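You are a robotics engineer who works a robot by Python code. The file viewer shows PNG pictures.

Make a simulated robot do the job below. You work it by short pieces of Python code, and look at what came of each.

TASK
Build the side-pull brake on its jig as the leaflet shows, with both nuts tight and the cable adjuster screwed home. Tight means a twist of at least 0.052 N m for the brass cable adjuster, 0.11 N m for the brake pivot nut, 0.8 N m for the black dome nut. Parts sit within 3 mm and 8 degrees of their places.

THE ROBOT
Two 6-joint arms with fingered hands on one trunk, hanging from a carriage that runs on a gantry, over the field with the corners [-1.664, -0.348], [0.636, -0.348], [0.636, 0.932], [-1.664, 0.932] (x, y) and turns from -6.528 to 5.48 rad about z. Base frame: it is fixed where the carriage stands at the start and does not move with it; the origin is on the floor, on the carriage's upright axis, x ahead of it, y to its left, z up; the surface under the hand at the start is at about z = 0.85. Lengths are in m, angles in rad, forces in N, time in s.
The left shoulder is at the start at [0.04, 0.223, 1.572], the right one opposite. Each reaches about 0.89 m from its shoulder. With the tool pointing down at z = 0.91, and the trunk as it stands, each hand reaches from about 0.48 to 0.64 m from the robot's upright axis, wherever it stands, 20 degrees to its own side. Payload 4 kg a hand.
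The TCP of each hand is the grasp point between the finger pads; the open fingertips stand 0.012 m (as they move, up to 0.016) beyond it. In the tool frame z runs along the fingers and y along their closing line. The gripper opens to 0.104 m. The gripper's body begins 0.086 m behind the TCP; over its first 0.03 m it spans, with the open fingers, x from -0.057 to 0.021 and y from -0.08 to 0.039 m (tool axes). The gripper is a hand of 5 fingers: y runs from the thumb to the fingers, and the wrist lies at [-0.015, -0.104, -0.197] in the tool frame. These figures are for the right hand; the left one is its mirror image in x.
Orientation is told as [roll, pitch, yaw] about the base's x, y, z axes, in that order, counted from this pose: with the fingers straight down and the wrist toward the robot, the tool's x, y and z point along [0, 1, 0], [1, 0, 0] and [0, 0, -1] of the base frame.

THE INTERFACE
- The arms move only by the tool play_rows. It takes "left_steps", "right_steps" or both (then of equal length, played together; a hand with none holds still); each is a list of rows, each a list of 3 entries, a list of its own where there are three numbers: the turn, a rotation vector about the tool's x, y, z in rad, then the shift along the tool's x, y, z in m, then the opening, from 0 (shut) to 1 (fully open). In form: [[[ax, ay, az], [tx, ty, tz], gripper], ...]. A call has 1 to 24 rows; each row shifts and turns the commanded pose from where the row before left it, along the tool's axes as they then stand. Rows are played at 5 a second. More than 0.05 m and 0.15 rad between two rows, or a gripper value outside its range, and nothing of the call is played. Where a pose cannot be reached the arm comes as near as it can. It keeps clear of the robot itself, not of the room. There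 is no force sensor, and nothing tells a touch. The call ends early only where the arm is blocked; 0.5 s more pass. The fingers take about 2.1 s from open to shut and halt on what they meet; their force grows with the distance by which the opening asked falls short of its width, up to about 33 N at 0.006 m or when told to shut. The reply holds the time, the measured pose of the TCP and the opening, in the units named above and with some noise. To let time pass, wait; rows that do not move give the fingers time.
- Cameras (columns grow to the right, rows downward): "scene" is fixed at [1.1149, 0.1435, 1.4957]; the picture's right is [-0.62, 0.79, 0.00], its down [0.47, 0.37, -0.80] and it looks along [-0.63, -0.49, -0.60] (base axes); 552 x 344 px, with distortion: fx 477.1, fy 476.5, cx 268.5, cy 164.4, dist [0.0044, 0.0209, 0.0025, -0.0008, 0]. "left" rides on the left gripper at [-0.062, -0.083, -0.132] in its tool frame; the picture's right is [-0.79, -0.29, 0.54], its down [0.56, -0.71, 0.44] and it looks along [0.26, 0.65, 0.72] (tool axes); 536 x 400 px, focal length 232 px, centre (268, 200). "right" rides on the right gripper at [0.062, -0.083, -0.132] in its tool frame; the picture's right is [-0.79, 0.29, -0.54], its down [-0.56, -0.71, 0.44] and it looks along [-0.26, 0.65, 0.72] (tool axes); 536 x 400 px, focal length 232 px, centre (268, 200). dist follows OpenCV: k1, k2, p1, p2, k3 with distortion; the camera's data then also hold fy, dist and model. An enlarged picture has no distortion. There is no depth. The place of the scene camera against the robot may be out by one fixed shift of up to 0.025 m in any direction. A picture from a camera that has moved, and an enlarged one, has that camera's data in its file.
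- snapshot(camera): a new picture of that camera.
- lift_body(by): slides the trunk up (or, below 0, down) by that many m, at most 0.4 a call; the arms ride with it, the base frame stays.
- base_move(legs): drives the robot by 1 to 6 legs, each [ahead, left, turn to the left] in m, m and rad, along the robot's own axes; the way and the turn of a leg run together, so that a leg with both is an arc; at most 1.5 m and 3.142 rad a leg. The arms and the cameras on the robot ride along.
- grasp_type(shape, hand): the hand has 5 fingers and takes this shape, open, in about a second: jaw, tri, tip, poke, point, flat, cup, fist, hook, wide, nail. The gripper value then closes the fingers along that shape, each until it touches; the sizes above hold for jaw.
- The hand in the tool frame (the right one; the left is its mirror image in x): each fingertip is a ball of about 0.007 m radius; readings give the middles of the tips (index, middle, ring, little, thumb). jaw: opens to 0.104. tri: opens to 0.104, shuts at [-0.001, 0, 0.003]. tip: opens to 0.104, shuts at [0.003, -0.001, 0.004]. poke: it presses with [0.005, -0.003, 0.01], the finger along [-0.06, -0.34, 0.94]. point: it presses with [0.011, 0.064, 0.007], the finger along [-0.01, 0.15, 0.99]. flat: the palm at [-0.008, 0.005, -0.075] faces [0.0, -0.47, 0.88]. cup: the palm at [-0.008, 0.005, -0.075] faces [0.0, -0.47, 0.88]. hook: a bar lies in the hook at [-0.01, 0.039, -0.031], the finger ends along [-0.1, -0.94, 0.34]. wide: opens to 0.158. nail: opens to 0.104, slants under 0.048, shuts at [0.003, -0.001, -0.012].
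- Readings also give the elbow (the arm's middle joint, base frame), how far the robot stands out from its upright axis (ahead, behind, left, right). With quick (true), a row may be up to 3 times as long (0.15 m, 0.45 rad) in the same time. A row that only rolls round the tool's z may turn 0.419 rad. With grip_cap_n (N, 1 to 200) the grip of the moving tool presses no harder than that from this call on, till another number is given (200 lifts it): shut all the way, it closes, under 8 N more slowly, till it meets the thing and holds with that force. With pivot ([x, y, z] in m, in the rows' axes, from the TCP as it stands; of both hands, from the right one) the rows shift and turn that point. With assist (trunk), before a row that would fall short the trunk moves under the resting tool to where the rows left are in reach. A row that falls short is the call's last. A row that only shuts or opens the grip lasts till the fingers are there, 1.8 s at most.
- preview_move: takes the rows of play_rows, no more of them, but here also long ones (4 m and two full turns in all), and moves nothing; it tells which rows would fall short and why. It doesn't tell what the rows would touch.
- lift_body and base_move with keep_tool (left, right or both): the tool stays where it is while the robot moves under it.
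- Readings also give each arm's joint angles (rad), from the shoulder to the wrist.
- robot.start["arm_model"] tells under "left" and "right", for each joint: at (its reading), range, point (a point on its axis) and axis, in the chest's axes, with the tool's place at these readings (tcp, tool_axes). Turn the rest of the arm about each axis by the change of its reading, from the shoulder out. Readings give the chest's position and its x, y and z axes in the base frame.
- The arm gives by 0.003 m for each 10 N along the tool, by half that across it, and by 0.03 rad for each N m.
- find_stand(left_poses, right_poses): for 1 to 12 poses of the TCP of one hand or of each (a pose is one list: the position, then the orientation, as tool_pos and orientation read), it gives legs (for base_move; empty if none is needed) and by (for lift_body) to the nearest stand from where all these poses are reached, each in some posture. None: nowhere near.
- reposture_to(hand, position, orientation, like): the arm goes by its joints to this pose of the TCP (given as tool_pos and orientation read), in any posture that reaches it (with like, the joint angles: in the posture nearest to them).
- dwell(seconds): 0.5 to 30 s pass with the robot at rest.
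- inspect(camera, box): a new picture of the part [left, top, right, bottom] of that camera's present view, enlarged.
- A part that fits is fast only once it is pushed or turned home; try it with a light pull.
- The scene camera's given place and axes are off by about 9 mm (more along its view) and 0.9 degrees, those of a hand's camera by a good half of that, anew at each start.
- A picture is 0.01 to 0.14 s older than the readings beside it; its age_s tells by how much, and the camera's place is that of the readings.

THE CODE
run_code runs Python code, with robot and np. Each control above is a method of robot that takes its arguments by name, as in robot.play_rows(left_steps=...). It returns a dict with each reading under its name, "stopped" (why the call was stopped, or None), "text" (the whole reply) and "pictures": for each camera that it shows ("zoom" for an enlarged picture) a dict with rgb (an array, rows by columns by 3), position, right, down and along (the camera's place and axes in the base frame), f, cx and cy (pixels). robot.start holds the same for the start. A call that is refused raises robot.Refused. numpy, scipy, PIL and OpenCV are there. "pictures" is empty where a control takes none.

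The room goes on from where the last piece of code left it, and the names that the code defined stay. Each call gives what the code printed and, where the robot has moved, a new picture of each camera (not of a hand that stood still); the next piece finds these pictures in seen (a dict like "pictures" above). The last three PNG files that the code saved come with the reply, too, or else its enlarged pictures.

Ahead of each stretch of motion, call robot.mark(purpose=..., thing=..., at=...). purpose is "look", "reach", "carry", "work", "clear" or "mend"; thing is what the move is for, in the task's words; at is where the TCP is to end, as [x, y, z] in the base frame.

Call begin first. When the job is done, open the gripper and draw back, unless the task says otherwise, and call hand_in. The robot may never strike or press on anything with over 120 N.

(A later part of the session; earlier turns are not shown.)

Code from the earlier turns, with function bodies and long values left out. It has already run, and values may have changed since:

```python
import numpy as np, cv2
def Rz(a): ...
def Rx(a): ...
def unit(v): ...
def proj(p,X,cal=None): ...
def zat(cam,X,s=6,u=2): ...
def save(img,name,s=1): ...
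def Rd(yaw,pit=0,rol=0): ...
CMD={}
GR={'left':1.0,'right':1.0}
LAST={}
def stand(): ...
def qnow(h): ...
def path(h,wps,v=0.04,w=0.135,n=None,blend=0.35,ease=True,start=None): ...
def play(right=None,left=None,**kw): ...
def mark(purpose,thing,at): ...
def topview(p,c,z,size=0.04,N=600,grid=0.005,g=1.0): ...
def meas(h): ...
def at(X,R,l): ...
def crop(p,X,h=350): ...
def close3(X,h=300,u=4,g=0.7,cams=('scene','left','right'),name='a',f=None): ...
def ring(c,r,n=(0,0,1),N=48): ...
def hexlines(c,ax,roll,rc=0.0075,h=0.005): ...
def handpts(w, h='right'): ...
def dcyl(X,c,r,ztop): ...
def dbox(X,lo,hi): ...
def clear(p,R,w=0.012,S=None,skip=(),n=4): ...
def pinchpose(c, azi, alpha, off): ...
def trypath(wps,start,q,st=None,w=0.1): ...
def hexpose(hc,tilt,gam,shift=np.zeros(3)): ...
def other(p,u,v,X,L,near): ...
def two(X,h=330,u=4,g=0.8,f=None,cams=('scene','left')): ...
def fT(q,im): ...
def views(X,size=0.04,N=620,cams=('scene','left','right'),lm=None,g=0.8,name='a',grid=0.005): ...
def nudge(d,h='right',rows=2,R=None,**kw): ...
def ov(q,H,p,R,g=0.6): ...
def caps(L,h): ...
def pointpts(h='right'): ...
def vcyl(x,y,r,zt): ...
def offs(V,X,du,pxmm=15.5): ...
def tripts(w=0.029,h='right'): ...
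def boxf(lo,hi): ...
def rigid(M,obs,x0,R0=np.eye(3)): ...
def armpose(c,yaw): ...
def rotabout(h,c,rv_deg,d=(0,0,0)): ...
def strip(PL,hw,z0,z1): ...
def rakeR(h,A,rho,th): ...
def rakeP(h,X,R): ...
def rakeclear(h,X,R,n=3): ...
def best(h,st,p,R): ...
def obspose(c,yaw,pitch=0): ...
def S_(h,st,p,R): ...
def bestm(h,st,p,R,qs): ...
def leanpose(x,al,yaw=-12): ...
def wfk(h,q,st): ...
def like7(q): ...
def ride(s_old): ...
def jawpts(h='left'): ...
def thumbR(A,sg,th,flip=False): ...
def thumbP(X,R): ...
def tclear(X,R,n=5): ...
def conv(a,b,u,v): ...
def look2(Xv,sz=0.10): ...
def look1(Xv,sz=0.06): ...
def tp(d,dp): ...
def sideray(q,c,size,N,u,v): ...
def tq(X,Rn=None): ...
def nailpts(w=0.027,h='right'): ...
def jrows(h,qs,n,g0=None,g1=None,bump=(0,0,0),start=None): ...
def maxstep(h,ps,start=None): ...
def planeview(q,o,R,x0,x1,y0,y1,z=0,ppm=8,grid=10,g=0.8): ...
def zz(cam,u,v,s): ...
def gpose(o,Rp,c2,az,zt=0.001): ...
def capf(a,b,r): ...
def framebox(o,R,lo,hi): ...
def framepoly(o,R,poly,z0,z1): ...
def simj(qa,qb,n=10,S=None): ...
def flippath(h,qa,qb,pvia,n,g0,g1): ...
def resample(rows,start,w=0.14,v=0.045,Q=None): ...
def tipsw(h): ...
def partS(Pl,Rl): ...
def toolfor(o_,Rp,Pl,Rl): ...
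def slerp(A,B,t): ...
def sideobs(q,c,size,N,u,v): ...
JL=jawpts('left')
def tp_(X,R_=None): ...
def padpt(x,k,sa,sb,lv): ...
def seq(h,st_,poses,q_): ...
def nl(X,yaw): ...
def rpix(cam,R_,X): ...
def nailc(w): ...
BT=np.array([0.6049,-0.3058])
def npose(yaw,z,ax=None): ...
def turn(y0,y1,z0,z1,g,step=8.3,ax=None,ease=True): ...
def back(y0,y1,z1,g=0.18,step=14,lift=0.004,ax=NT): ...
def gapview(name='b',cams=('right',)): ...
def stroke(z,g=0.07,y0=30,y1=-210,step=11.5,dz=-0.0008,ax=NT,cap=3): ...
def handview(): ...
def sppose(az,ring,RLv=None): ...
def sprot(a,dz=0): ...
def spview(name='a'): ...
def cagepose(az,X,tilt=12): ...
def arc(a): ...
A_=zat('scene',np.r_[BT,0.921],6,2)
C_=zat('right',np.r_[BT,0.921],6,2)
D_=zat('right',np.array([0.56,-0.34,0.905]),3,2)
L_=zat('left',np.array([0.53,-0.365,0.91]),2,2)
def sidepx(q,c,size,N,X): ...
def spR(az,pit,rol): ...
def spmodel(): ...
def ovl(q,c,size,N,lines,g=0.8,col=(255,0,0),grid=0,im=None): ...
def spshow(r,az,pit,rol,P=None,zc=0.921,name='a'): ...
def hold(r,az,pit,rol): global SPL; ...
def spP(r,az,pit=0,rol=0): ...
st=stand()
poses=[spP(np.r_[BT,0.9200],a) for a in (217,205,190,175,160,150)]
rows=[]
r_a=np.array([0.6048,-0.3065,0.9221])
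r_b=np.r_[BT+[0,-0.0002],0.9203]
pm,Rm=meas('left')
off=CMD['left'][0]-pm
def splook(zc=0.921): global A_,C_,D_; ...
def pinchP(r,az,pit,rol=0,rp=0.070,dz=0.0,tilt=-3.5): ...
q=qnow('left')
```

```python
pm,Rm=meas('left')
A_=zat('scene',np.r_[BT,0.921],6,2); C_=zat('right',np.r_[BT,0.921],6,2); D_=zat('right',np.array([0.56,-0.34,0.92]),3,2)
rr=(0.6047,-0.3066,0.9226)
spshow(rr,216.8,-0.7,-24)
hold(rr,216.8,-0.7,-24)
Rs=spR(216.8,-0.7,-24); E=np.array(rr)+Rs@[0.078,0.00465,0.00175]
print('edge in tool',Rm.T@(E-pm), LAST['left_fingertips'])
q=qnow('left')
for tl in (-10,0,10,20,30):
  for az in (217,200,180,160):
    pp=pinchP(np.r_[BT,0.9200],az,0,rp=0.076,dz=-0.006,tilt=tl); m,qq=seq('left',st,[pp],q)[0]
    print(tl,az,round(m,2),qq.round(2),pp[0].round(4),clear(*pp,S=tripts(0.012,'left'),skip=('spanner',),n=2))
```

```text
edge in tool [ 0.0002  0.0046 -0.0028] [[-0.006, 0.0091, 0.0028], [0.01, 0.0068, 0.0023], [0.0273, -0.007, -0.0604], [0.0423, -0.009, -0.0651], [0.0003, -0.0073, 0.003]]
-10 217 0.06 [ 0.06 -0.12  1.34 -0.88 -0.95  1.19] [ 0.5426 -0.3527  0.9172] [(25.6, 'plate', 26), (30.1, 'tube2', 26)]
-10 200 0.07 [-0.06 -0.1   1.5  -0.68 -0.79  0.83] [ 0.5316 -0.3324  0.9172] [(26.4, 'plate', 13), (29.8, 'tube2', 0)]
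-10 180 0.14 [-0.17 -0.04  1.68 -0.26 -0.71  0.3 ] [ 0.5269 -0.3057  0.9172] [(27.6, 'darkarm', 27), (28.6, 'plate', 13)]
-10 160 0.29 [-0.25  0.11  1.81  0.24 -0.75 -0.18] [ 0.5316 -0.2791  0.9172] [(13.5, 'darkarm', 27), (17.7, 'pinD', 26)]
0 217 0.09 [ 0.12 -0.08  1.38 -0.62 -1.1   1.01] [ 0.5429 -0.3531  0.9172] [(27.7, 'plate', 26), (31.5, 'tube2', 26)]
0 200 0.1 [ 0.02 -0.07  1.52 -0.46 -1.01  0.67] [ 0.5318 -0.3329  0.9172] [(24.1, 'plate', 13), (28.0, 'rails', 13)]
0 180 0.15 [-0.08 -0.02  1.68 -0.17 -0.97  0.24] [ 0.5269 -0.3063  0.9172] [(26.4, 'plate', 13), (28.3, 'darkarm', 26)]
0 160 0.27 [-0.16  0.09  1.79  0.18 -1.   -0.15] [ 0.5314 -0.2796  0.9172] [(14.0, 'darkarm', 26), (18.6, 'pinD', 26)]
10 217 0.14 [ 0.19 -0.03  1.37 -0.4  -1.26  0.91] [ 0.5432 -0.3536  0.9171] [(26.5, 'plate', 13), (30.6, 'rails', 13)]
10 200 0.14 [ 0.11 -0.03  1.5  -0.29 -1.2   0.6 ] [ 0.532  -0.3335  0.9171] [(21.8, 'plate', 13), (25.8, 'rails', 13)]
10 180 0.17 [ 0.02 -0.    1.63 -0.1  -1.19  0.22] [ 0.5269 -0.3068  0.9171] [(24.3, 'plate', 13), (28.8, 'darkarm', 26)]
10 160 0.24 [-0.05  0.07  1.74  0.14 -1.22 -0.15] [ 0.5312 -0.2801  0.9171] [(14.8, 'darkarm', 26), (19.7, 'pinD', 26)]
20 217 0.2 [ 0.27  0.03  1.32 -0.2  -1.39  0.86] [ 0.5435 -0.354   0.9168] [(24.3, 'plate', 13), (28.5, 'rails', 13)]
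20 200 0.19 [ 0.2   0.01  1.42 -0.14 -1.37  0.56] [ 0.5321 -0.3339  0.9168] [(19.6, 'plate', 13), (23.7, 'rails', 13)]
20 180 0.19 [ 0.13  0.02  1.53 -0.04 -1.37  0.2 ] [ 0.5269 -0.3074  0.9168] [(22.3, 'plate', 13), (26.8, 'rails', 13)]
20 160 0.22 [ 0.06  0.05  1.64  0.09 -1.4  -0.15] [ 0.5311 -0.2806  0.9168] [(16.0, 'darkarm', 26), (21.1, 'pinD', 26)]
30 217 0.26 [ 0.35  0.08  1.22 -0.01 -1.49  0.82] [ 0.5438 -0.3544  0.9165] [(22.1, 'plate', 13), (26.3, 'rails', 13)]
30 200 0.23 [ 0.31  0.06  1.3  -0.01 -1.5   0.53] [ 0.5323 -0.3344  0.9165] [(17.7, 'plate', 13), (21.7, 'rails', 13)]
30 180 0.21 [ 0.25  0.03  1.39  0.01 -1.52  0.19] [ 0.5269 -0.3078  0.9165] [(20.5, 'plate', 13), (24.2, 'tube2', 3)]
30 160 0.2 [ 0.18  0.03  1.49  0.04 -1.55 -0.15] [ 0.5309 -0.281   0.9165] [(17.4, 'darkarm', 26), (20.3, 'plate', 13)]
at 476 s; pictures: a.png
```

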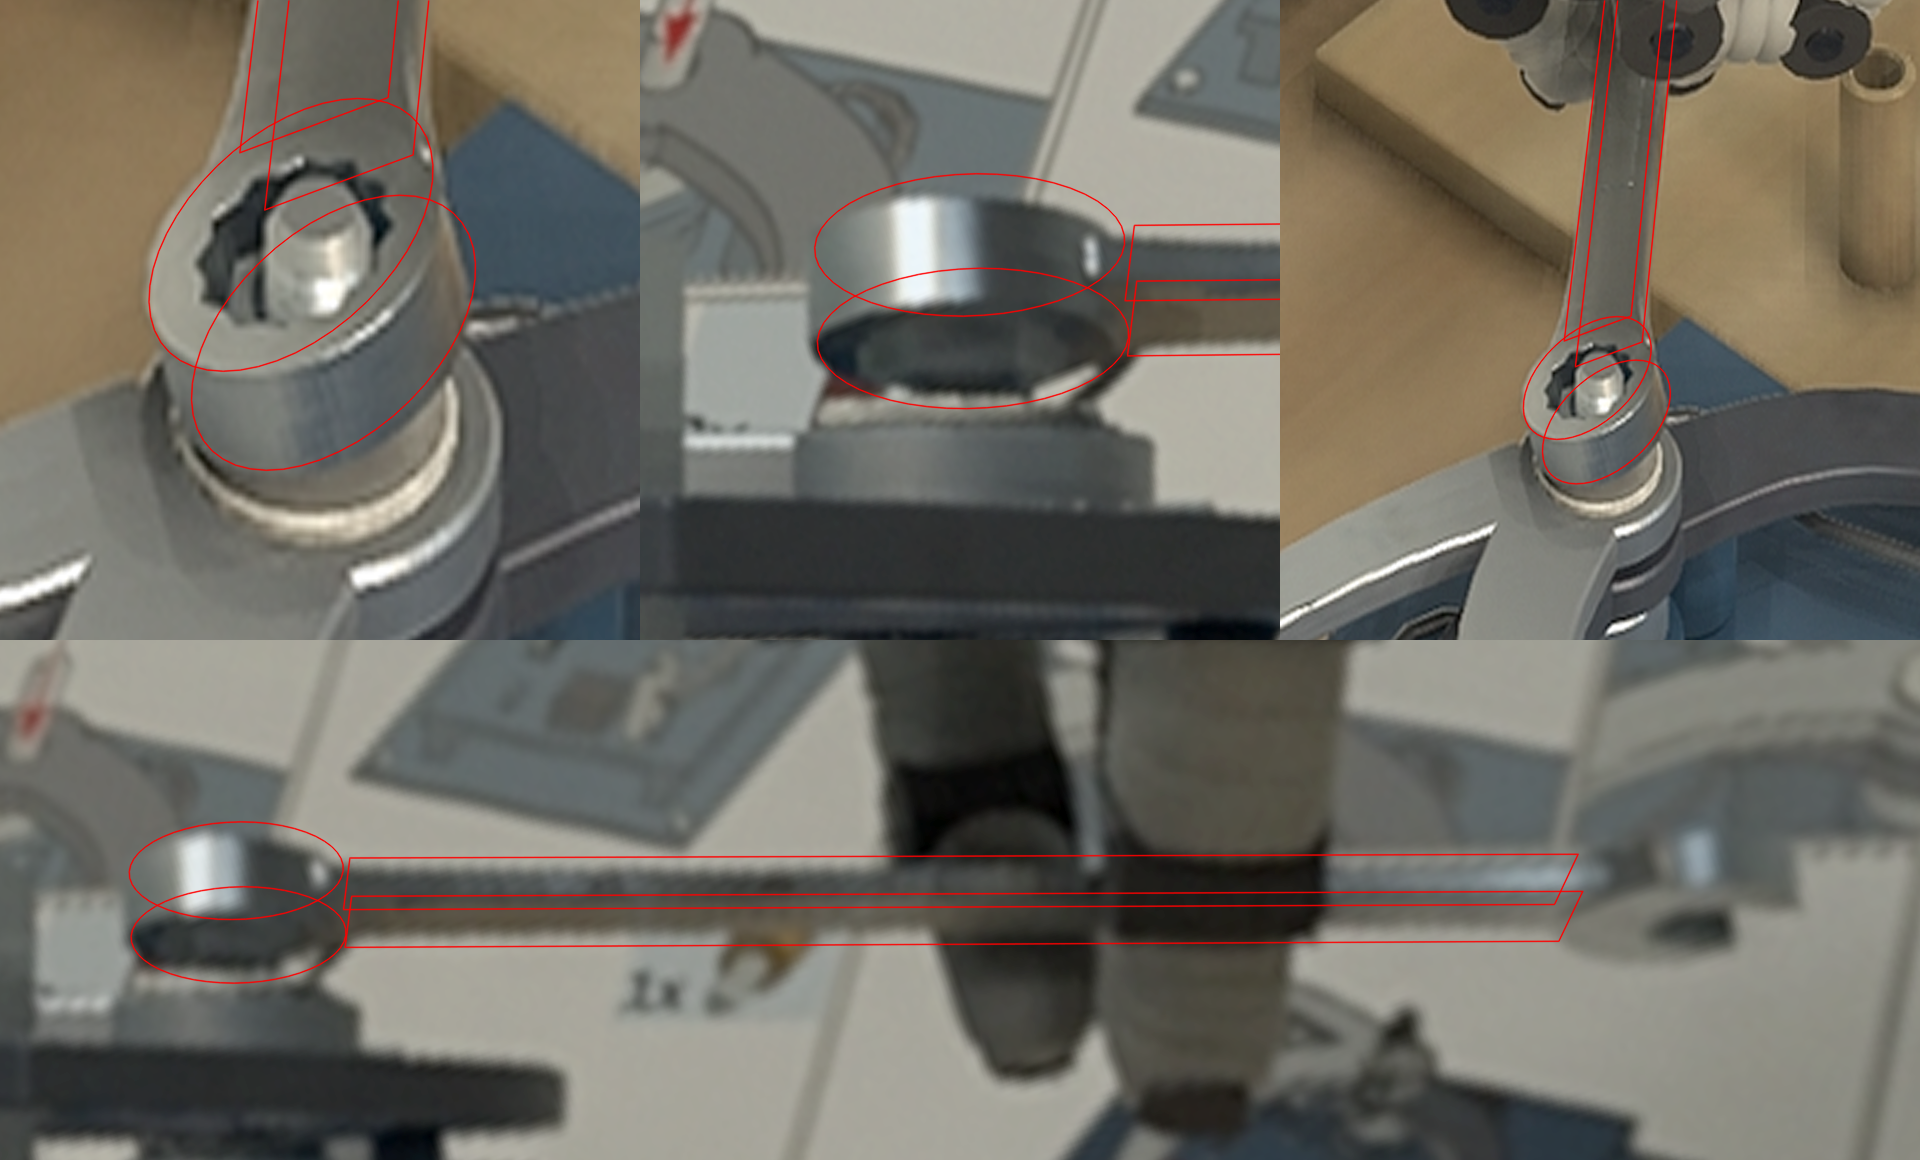

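```python
p0,R0_=CMD['left']; pm,Rm=meas('left')
Hc_=np.array(rr)+spR(216.8,-0.7,0)@[0.078,0,0]
loc0=R0_.T@(Hc_-pm); print(loc0)
_,R1=pinchP(rr,216.8,0,tilt=8)
loc1=np.array([0.0,0.0015,-0.002])
rows=[]
for t in (0,0.08,0.22,0.38,0.55,0.72,0.88,1,1,1):
    R_=slerp(R0_,R1,t); Ht=Hc_+[0,0,-0.003*t]
    rows.append((Ht-R_@(loc0+(loc1-loc0)*t)+(p0-pm)*(1-t),R_,0.085))
print([r[0].round(4) for r in rows[::3]])
mark('mend','spanner',rows[-1][0])
play(left=rows,grip_cap_n=1)
print(np.round(tipsw('left'),4), LAST['left_width'],LAST['left_fingertips'])
A_=zat('scene',np.r_[BT,0.921],6,2); C_=zat('right',np.r_[BT,0.921],6,2); D_=zat('right',np.array([0.56,-0.34,0.915]),3,2)
spshow(np.r_[BT,0.9197],216.8,0,0)
```

```text
[ 0.0003  0.0002 -0.0052]
[array([ 0.5429, -0.3566,  0.9164]), array([ 0.5421, -0.3544,  0.9169]), array([ 0.5413, -0.3523,  0.9183]), array([ 0.5412, -0.3519,  0.9188])]
left t=479.3 pos [ 0.5407 -0.3525  0.9207] rpy [  0.1   7.8 -53.2] w 0.0066 err mm [-0.5 -0.6  1.9] deg [-0.05 -0.21 -0.02] q [ 0.17 -0.05  1.4  -0.45 -1.24  0.92] zc 1.4729
[[ 0.5412 -0.3635  0.9154]
 [ 0.5542 -0.3533  0.9154]
 [ 0.5632 -0.3373  0.9815]
 [ 0.5744 -0.3273  0.9865]
 [ 0.5347 -0.3438  0.9194]] 0.0066 [[-0.0061, 0.0097, 0.004], [0.0104, 0.0094, 0.0041], [0.0273, -0.007, -0.0604], [0.0423, -0.009, -0.0651], [0.0004, -0.0103, 0.0027]]
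at 480 s; pictures: scene, left, a.png
```

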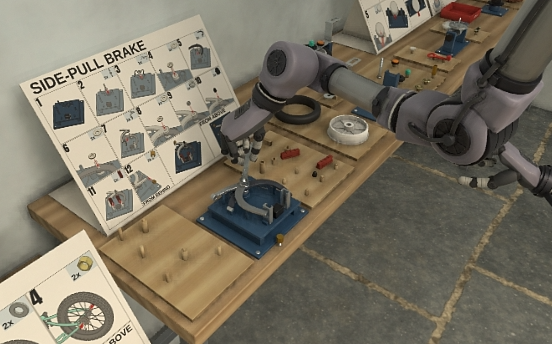

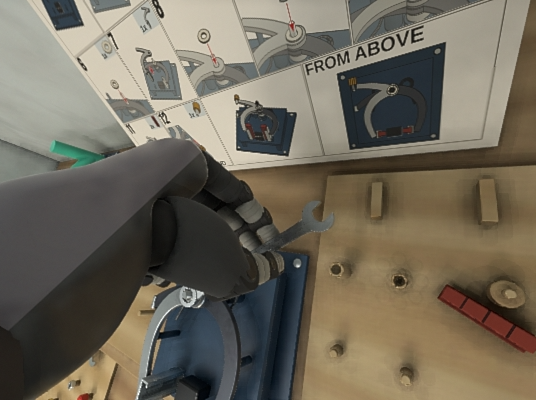

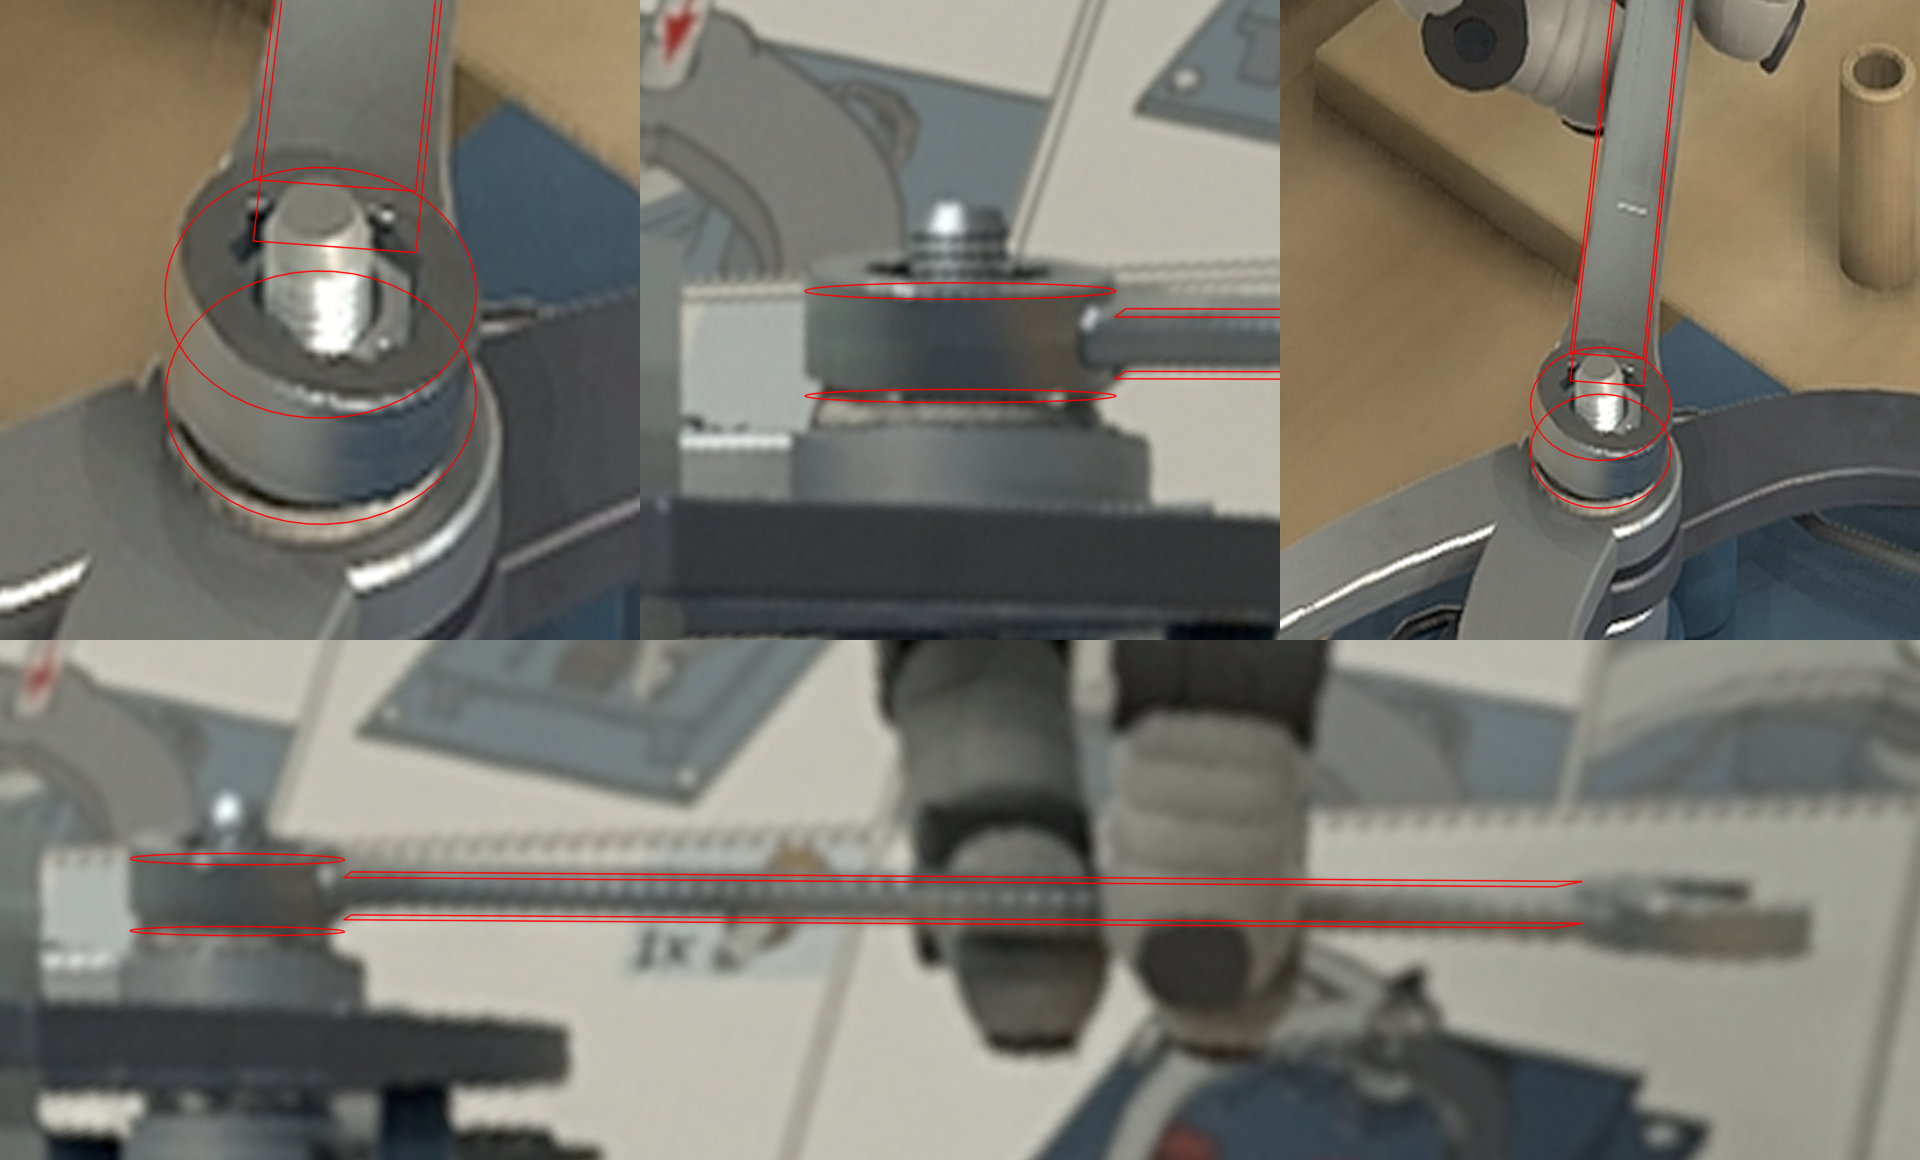

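```python
def swing(deg,n=None,c=None,dz=0,g=None,hold_=1,**kw):
    p,R=CMD['left']; c=np.r_[BT,0] if c is None else c; n=n or max(2,int(np.ceil(abs(deg)/4))); rows=[]
    for t in np.r_[np.linspace(0,1,n+1)[1:],[1]*hold_]:
        Q=Rz(np.radians(deg*t)); rows.append((c+Q@(p-c)+[0,0,dz*t],Q@R,GR['left'] if g is None else g))
    mark('work','brake pivot nut' if CURNUT=='p' else 'black dome nut',rows[-1][0]); play(left=rows,**kw)
CURNUT='p'
def hstate():
    pm,Rm=meas('left'); T=tipsw('left'); f=lambda X:round(np.degrees(np.arctan2(X[1]-BT[1],X[0]-BT[0]))%360,2)
    e=pm-CMD['left'][0]; tq=unit(np.cross([0,0,1],pm-np.r_[BT,pm[2]]))
    print('az cmd',f(CMD['left'][0]),'tcp',f(pm),'idx',f(T[0]),'mid',f(T[1]),'thumb',f(T[4]),'lag mm',round(e@tq*1000,2),'z',T[[0,1,4],2].round(4),'w',LAST['left_width'],[LAST['left_fingertips'][i] for i in (0,1,4)])
def spcheck(az,pit=0.8,rol=8,z=0.9203,zc=0.921):
    global A_,C_,D_,L_
    d=spR(az,0,0)[:,0]
    A_=zat('scene',np.r_[BT,zc],6,2); C_=zat('right',np.r_[BT,zc],6,2); D_=zat('right',np.r_[BT,zc]+d*0.06,3,2); L_=zat('left',np.r_[BT,zc],6,2)
    spshow(np.r_[BT,z],az,pit,rol,zc=zc)
    S_=zat('scene',np.r_[BT,zc]+d*0.05,4,2)
    im=topview(S_,np.r_[BT,0]+d*0.05,z+0.0015,0.18,900,grid=0,g=0.7); c=np.r_[BT,0]+d*0.05
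    for a in np.arange(5*round(az/5)-15,az+16,5):
        e=np.array([np.cos(np.radians(a)),np.sin(np.radians(a)),0]); P2=[np.r_[BT,0]+e*r_ for r_ in (0.02,0.14)]
        U=[(int(450+(X[0]-c[0])/0.18*900),int(450-(X[1]-c[1])/0.18*900)) for X in P2]
        cv2.line(im,U[0],U[1],(0,255,0),1,cv2.LINE_AA); cv2.putText(im,str(int(a)),U[1],0,0.5,(255,0,0),1)
    save(np.hstack([im,cv2.resize(crop(L_,np.r_[BT,zc],250),(900,900),interpolation=cv2.INTER_CUBIC)]),'b')
hstate()
swing(-12)
hstate()
spcheck(204)
```

```text
az cmd 215.89 tcp 216.05 idx 222.16 mid 223.17 thumb 208.44 lag mm 0.21 z [0.9154 0.9154 0.9194] w 0.0066 [[-0.0061, 0.0097, 0.004], [0.0104, 0.0094, 0.0041], [0.0004, -0.0103, 0.0027]]
left t=480.8 pos [ 0.5325 -0.337   0.9213] rpy [ -0.1   8.  -65.1] w 0.0096 err mm [-0.5  0.6  2.6] deg [-0.01  0.1   0.1 ] q [ 0.11 -0.05  1.49 -0.36 -1.19  0.7 ] zc 1.4729
az cmd 203.89 tcp 203.36 idx 210.14 mid 211.24 thumb 194.69 lag mm -0.74 z [0.9154 0.9157 0.9201] w 0.0096 [[-0.0057, 0.0106, 0.0045], [0.0096, 0.0105, 0.0042], [-0.0007, -0.0119, 0.0029]]
Traceback (most recent call last):
  File "code308", line 26, in <module>
    spcheck(204)
    ~~~~~~~^^^^^
  File "code308", line 22, in spcheck
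    save(np.hstack([im,cv2.resize(crop(L_,np.r_[BT,zc],250),(900,900),interpolation=cv2.INTER_CUBIC)]),'b')
                       ~~~~~~~~~~^^^^^^^^^^^^^^^^^^^^^^^^^^^^^^^^^^^^^^^^^^^^^^^^^^^^^^^^^^^^^^^^^^^
cv2.error: OpenCV(4.12.0) :-1: error: (-5:Bad argument) in function 'resize'
> Overload resolution failed:
>  - src is not a numpy array, neither a scalar
>  - Expected Ptr<cv::UMat> for argument 'src'
at 481 s; pictures: scene, left, a.png
```

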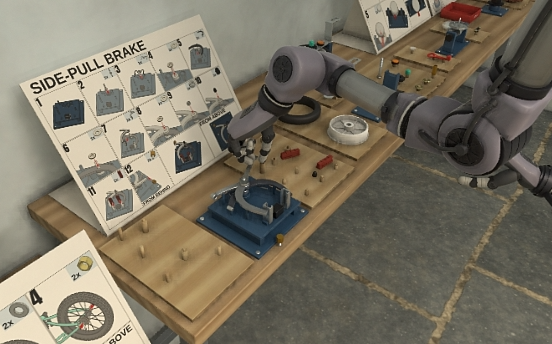

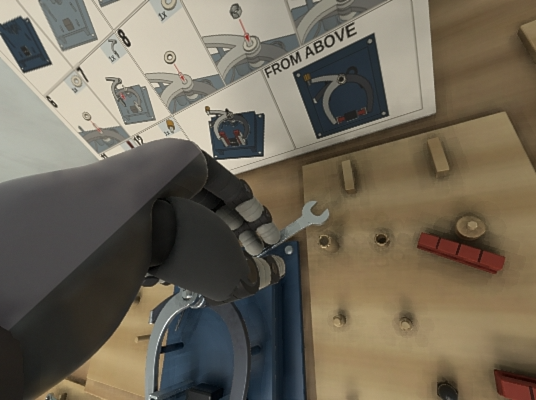

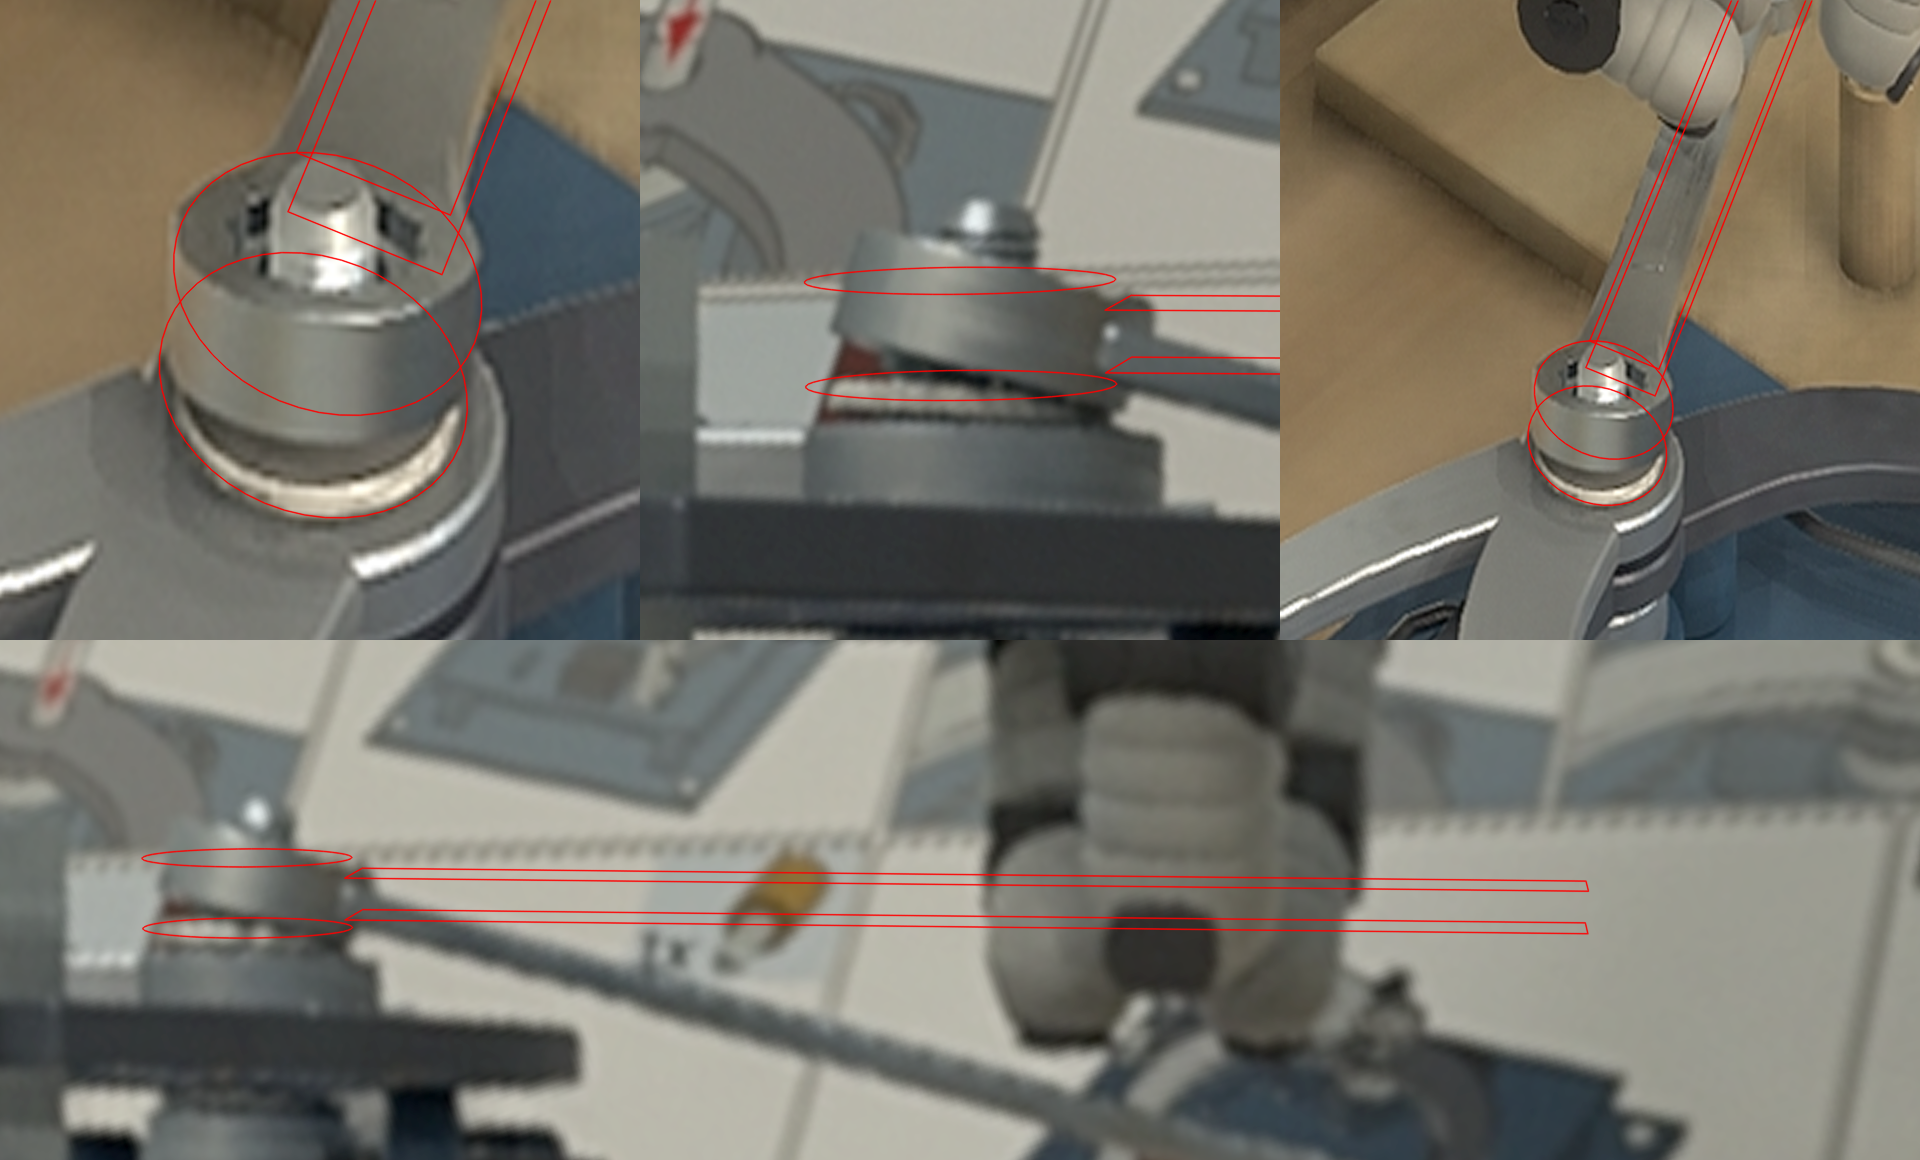

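```python
def spcheck(az,pit=0.8,rol=0,r=None,zc=0.921):
    global A_,C_,D_,L_
    r=np.r_[BT,0.9200] if r is None else np.array(r); d=spR(az,pit,0)[:,0]
    A_=zat('scene',np.r_[BT,zc],6,2); C_=zat('right',np.r_[BT,zc],6,2); D_=zat('right',r+d*0.06,3,2)
    spshow(r,az,pit,rol,zc=zc)
    S_=zat('scene',r+d*0.06,4,2); L=[r+l@spR(az,pit,rol).T for l in spmodel()]
    L_=zat('left',r+d*0.07,2,2); im2=cv2.resize(L_['rgb'],None,fx=900/L_['rgb'].shape[0],fy=900/L_['rgb'].shape[0],interpolation=cv2.INTER_CUBIC); k=900/L_['rgb'].shape[0]
    for l in L: cv2.polylines(im2,[np.round(((proj(L_,l)+0.5)*k-0.5)*8).astype(np.int32)],False,(255,0,0),1,cv2.LINE_AA,3)
    save(np.hstack([ovl(S_,r+d*0.06,0.13,900,L,g=0.7),im2[:,100:1120]]),'b')
spcheck(209.5,15,0,r=(0.6037,-0.3068,0.9213))
```

```text
at 481 s; pictures: a.png, b.png
```

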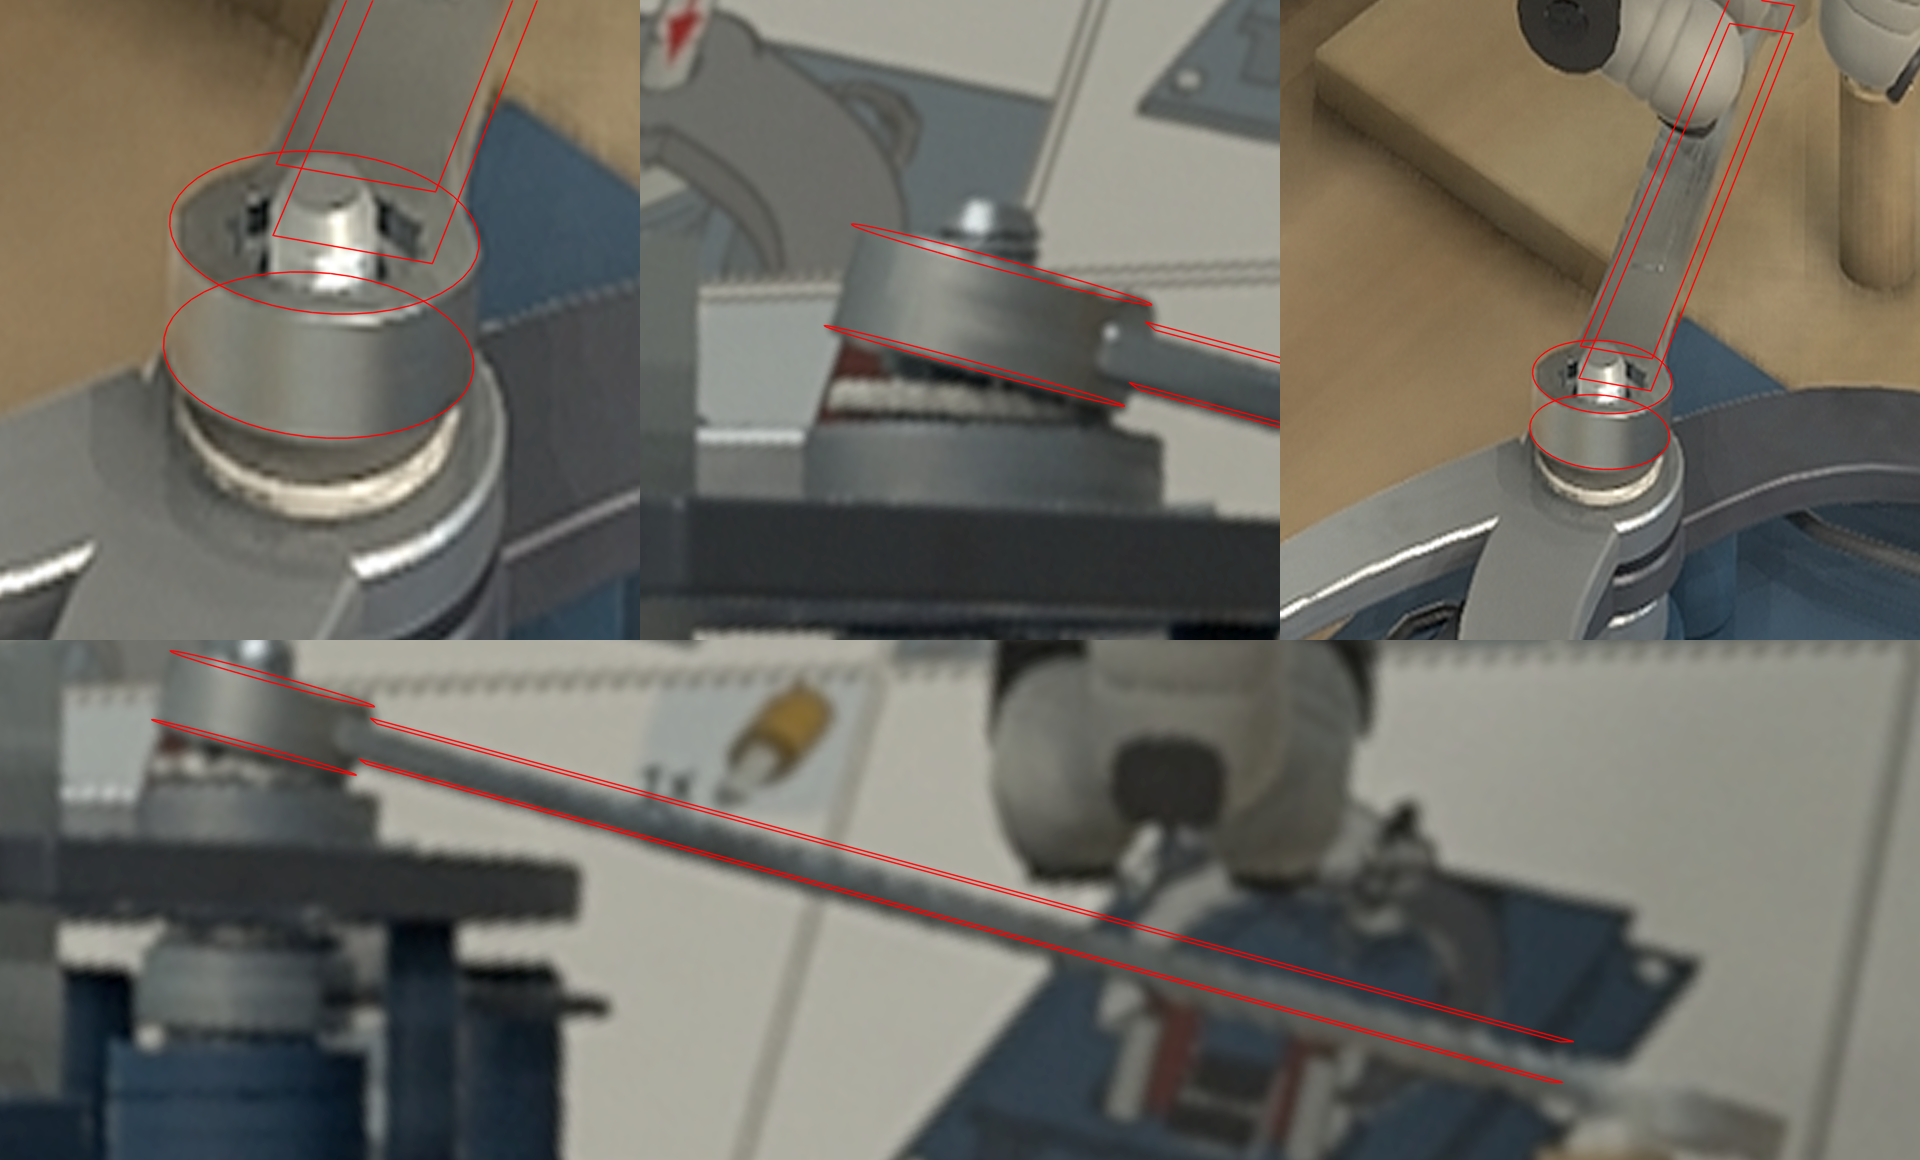

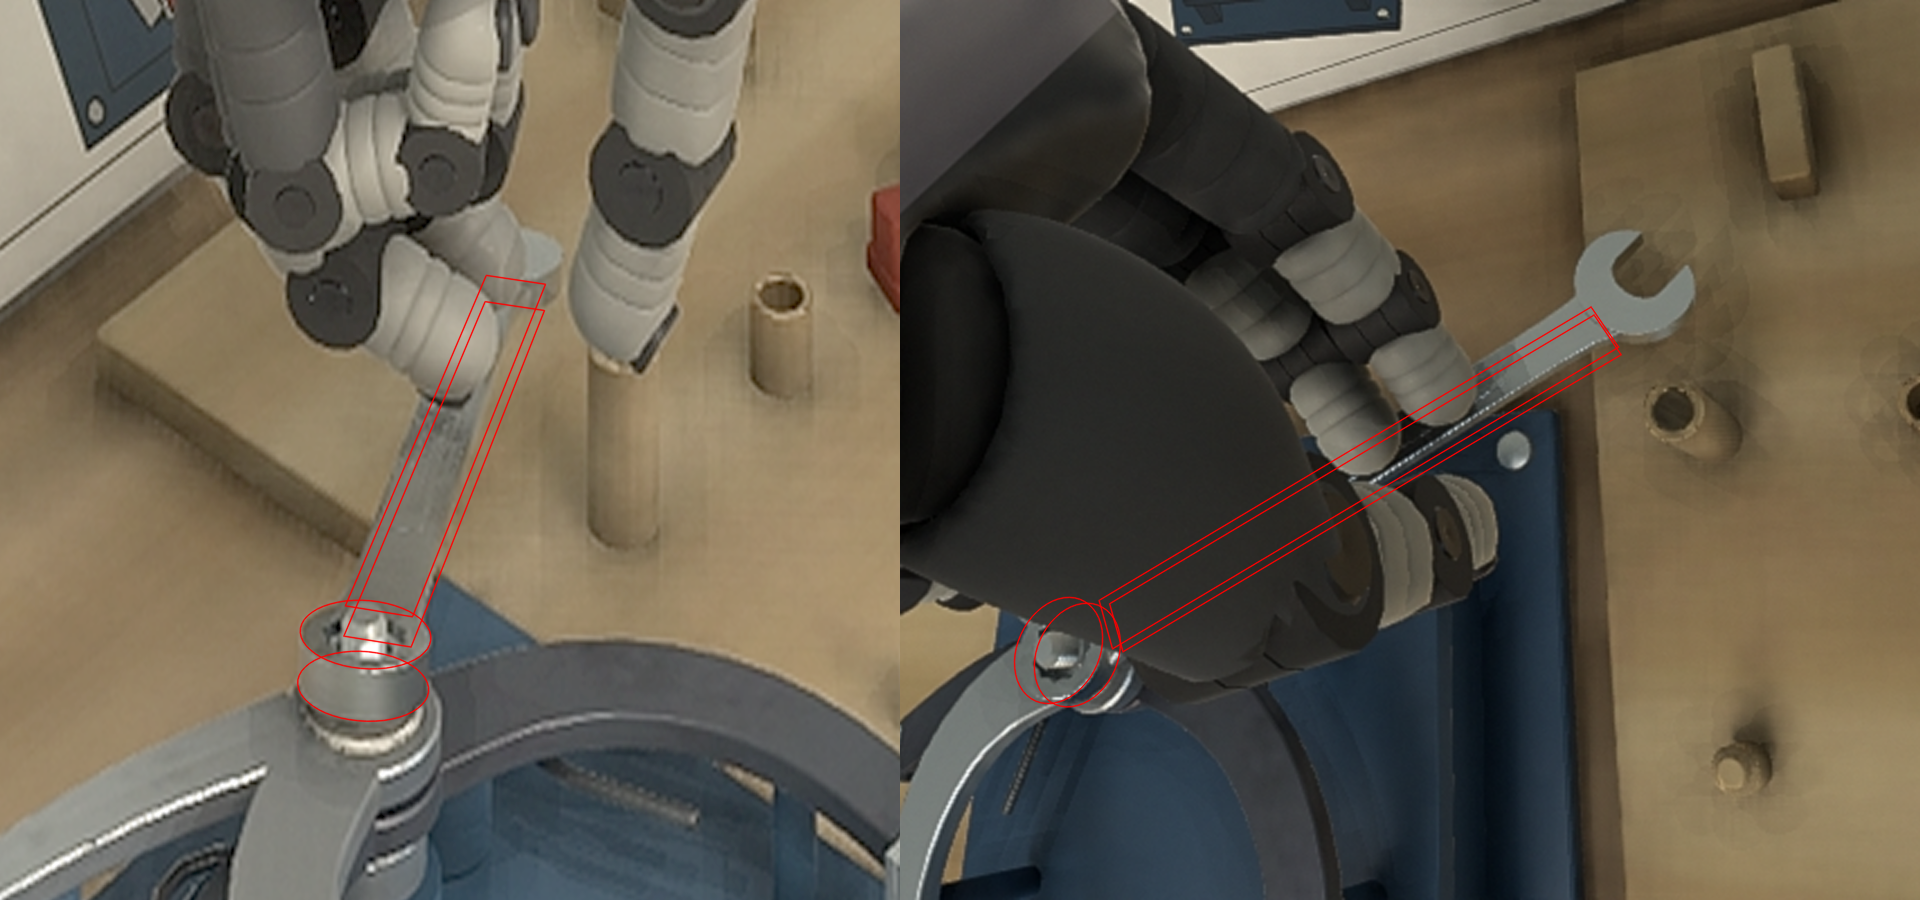

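```python
rh=np.array([0.6035,-0.3069,0.9210]); 
pp,RP=pinchP(rh,211,15,rp=0.069,dz=-0.001,tilt=-3.5)
print(seq('left',st,[(pp,RP)],qnow('left')),clear(pp,RP,S=tripts(0.024,'left'),skip=('spanner',)))
ppc=pp+[0.0005,0,-0.0015]
rows=path('left',[(ppc-RP[:,2]*0.013,RP,0.24),(ppc,RP,0.24)],v=0.008,w=0.07)
rows=[(p_,R_,0.24) for p_,R_,g_ in rows]
print(len(rows)); mark('mend','spanner',ppc)
play(left=rows+[rows[-1]],grip_cap_n=4)
def balls():
    T=tipsw('left'); return T[[0,1,4]]
def relh(r,az,pit,rol=0):
    X=(balls()-np.array(r))@spR(az,pit,rol); print('idx,mid,thumb in spanner frame (mm)\n',(X*1000).round(1),LAST['left_width']); return X
_=relh(rh,211,15)
spcheck(211,15,0,r=rh)
```

```text
[(np.float64(0.03775921278668315), array([ 0.1454, -0.1372,  1.2293, -0.8757, -1.1   ,  0.9435]))] [(15.9, 'plate', 26), (20.9, 'rails', 26), (29.8, 'tube2', 26), (35.1, 'postR', 13)]
8
left t=482.6 pos [ 0.5431 -0.3424  0.9052] rpy [ 15.2  -3.3 -59.8] w 0.026 err mm [-1.8  0.4  1.9] deg [ 0.18 -0.08  0.11] q [ 0.14 -0.14  1.23 -0.88 -1.11  0.94] zc 1.4729
idx,mid,thumb in spanner frame (mm)
 [[ 78.2  19.4   0. ]
 [ 62.1  19.4  -0.2]
 [ 72.5 -19.6  -1.1]] 0.026
at 483 s; pictures: scene, left, a.png, b.png
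```

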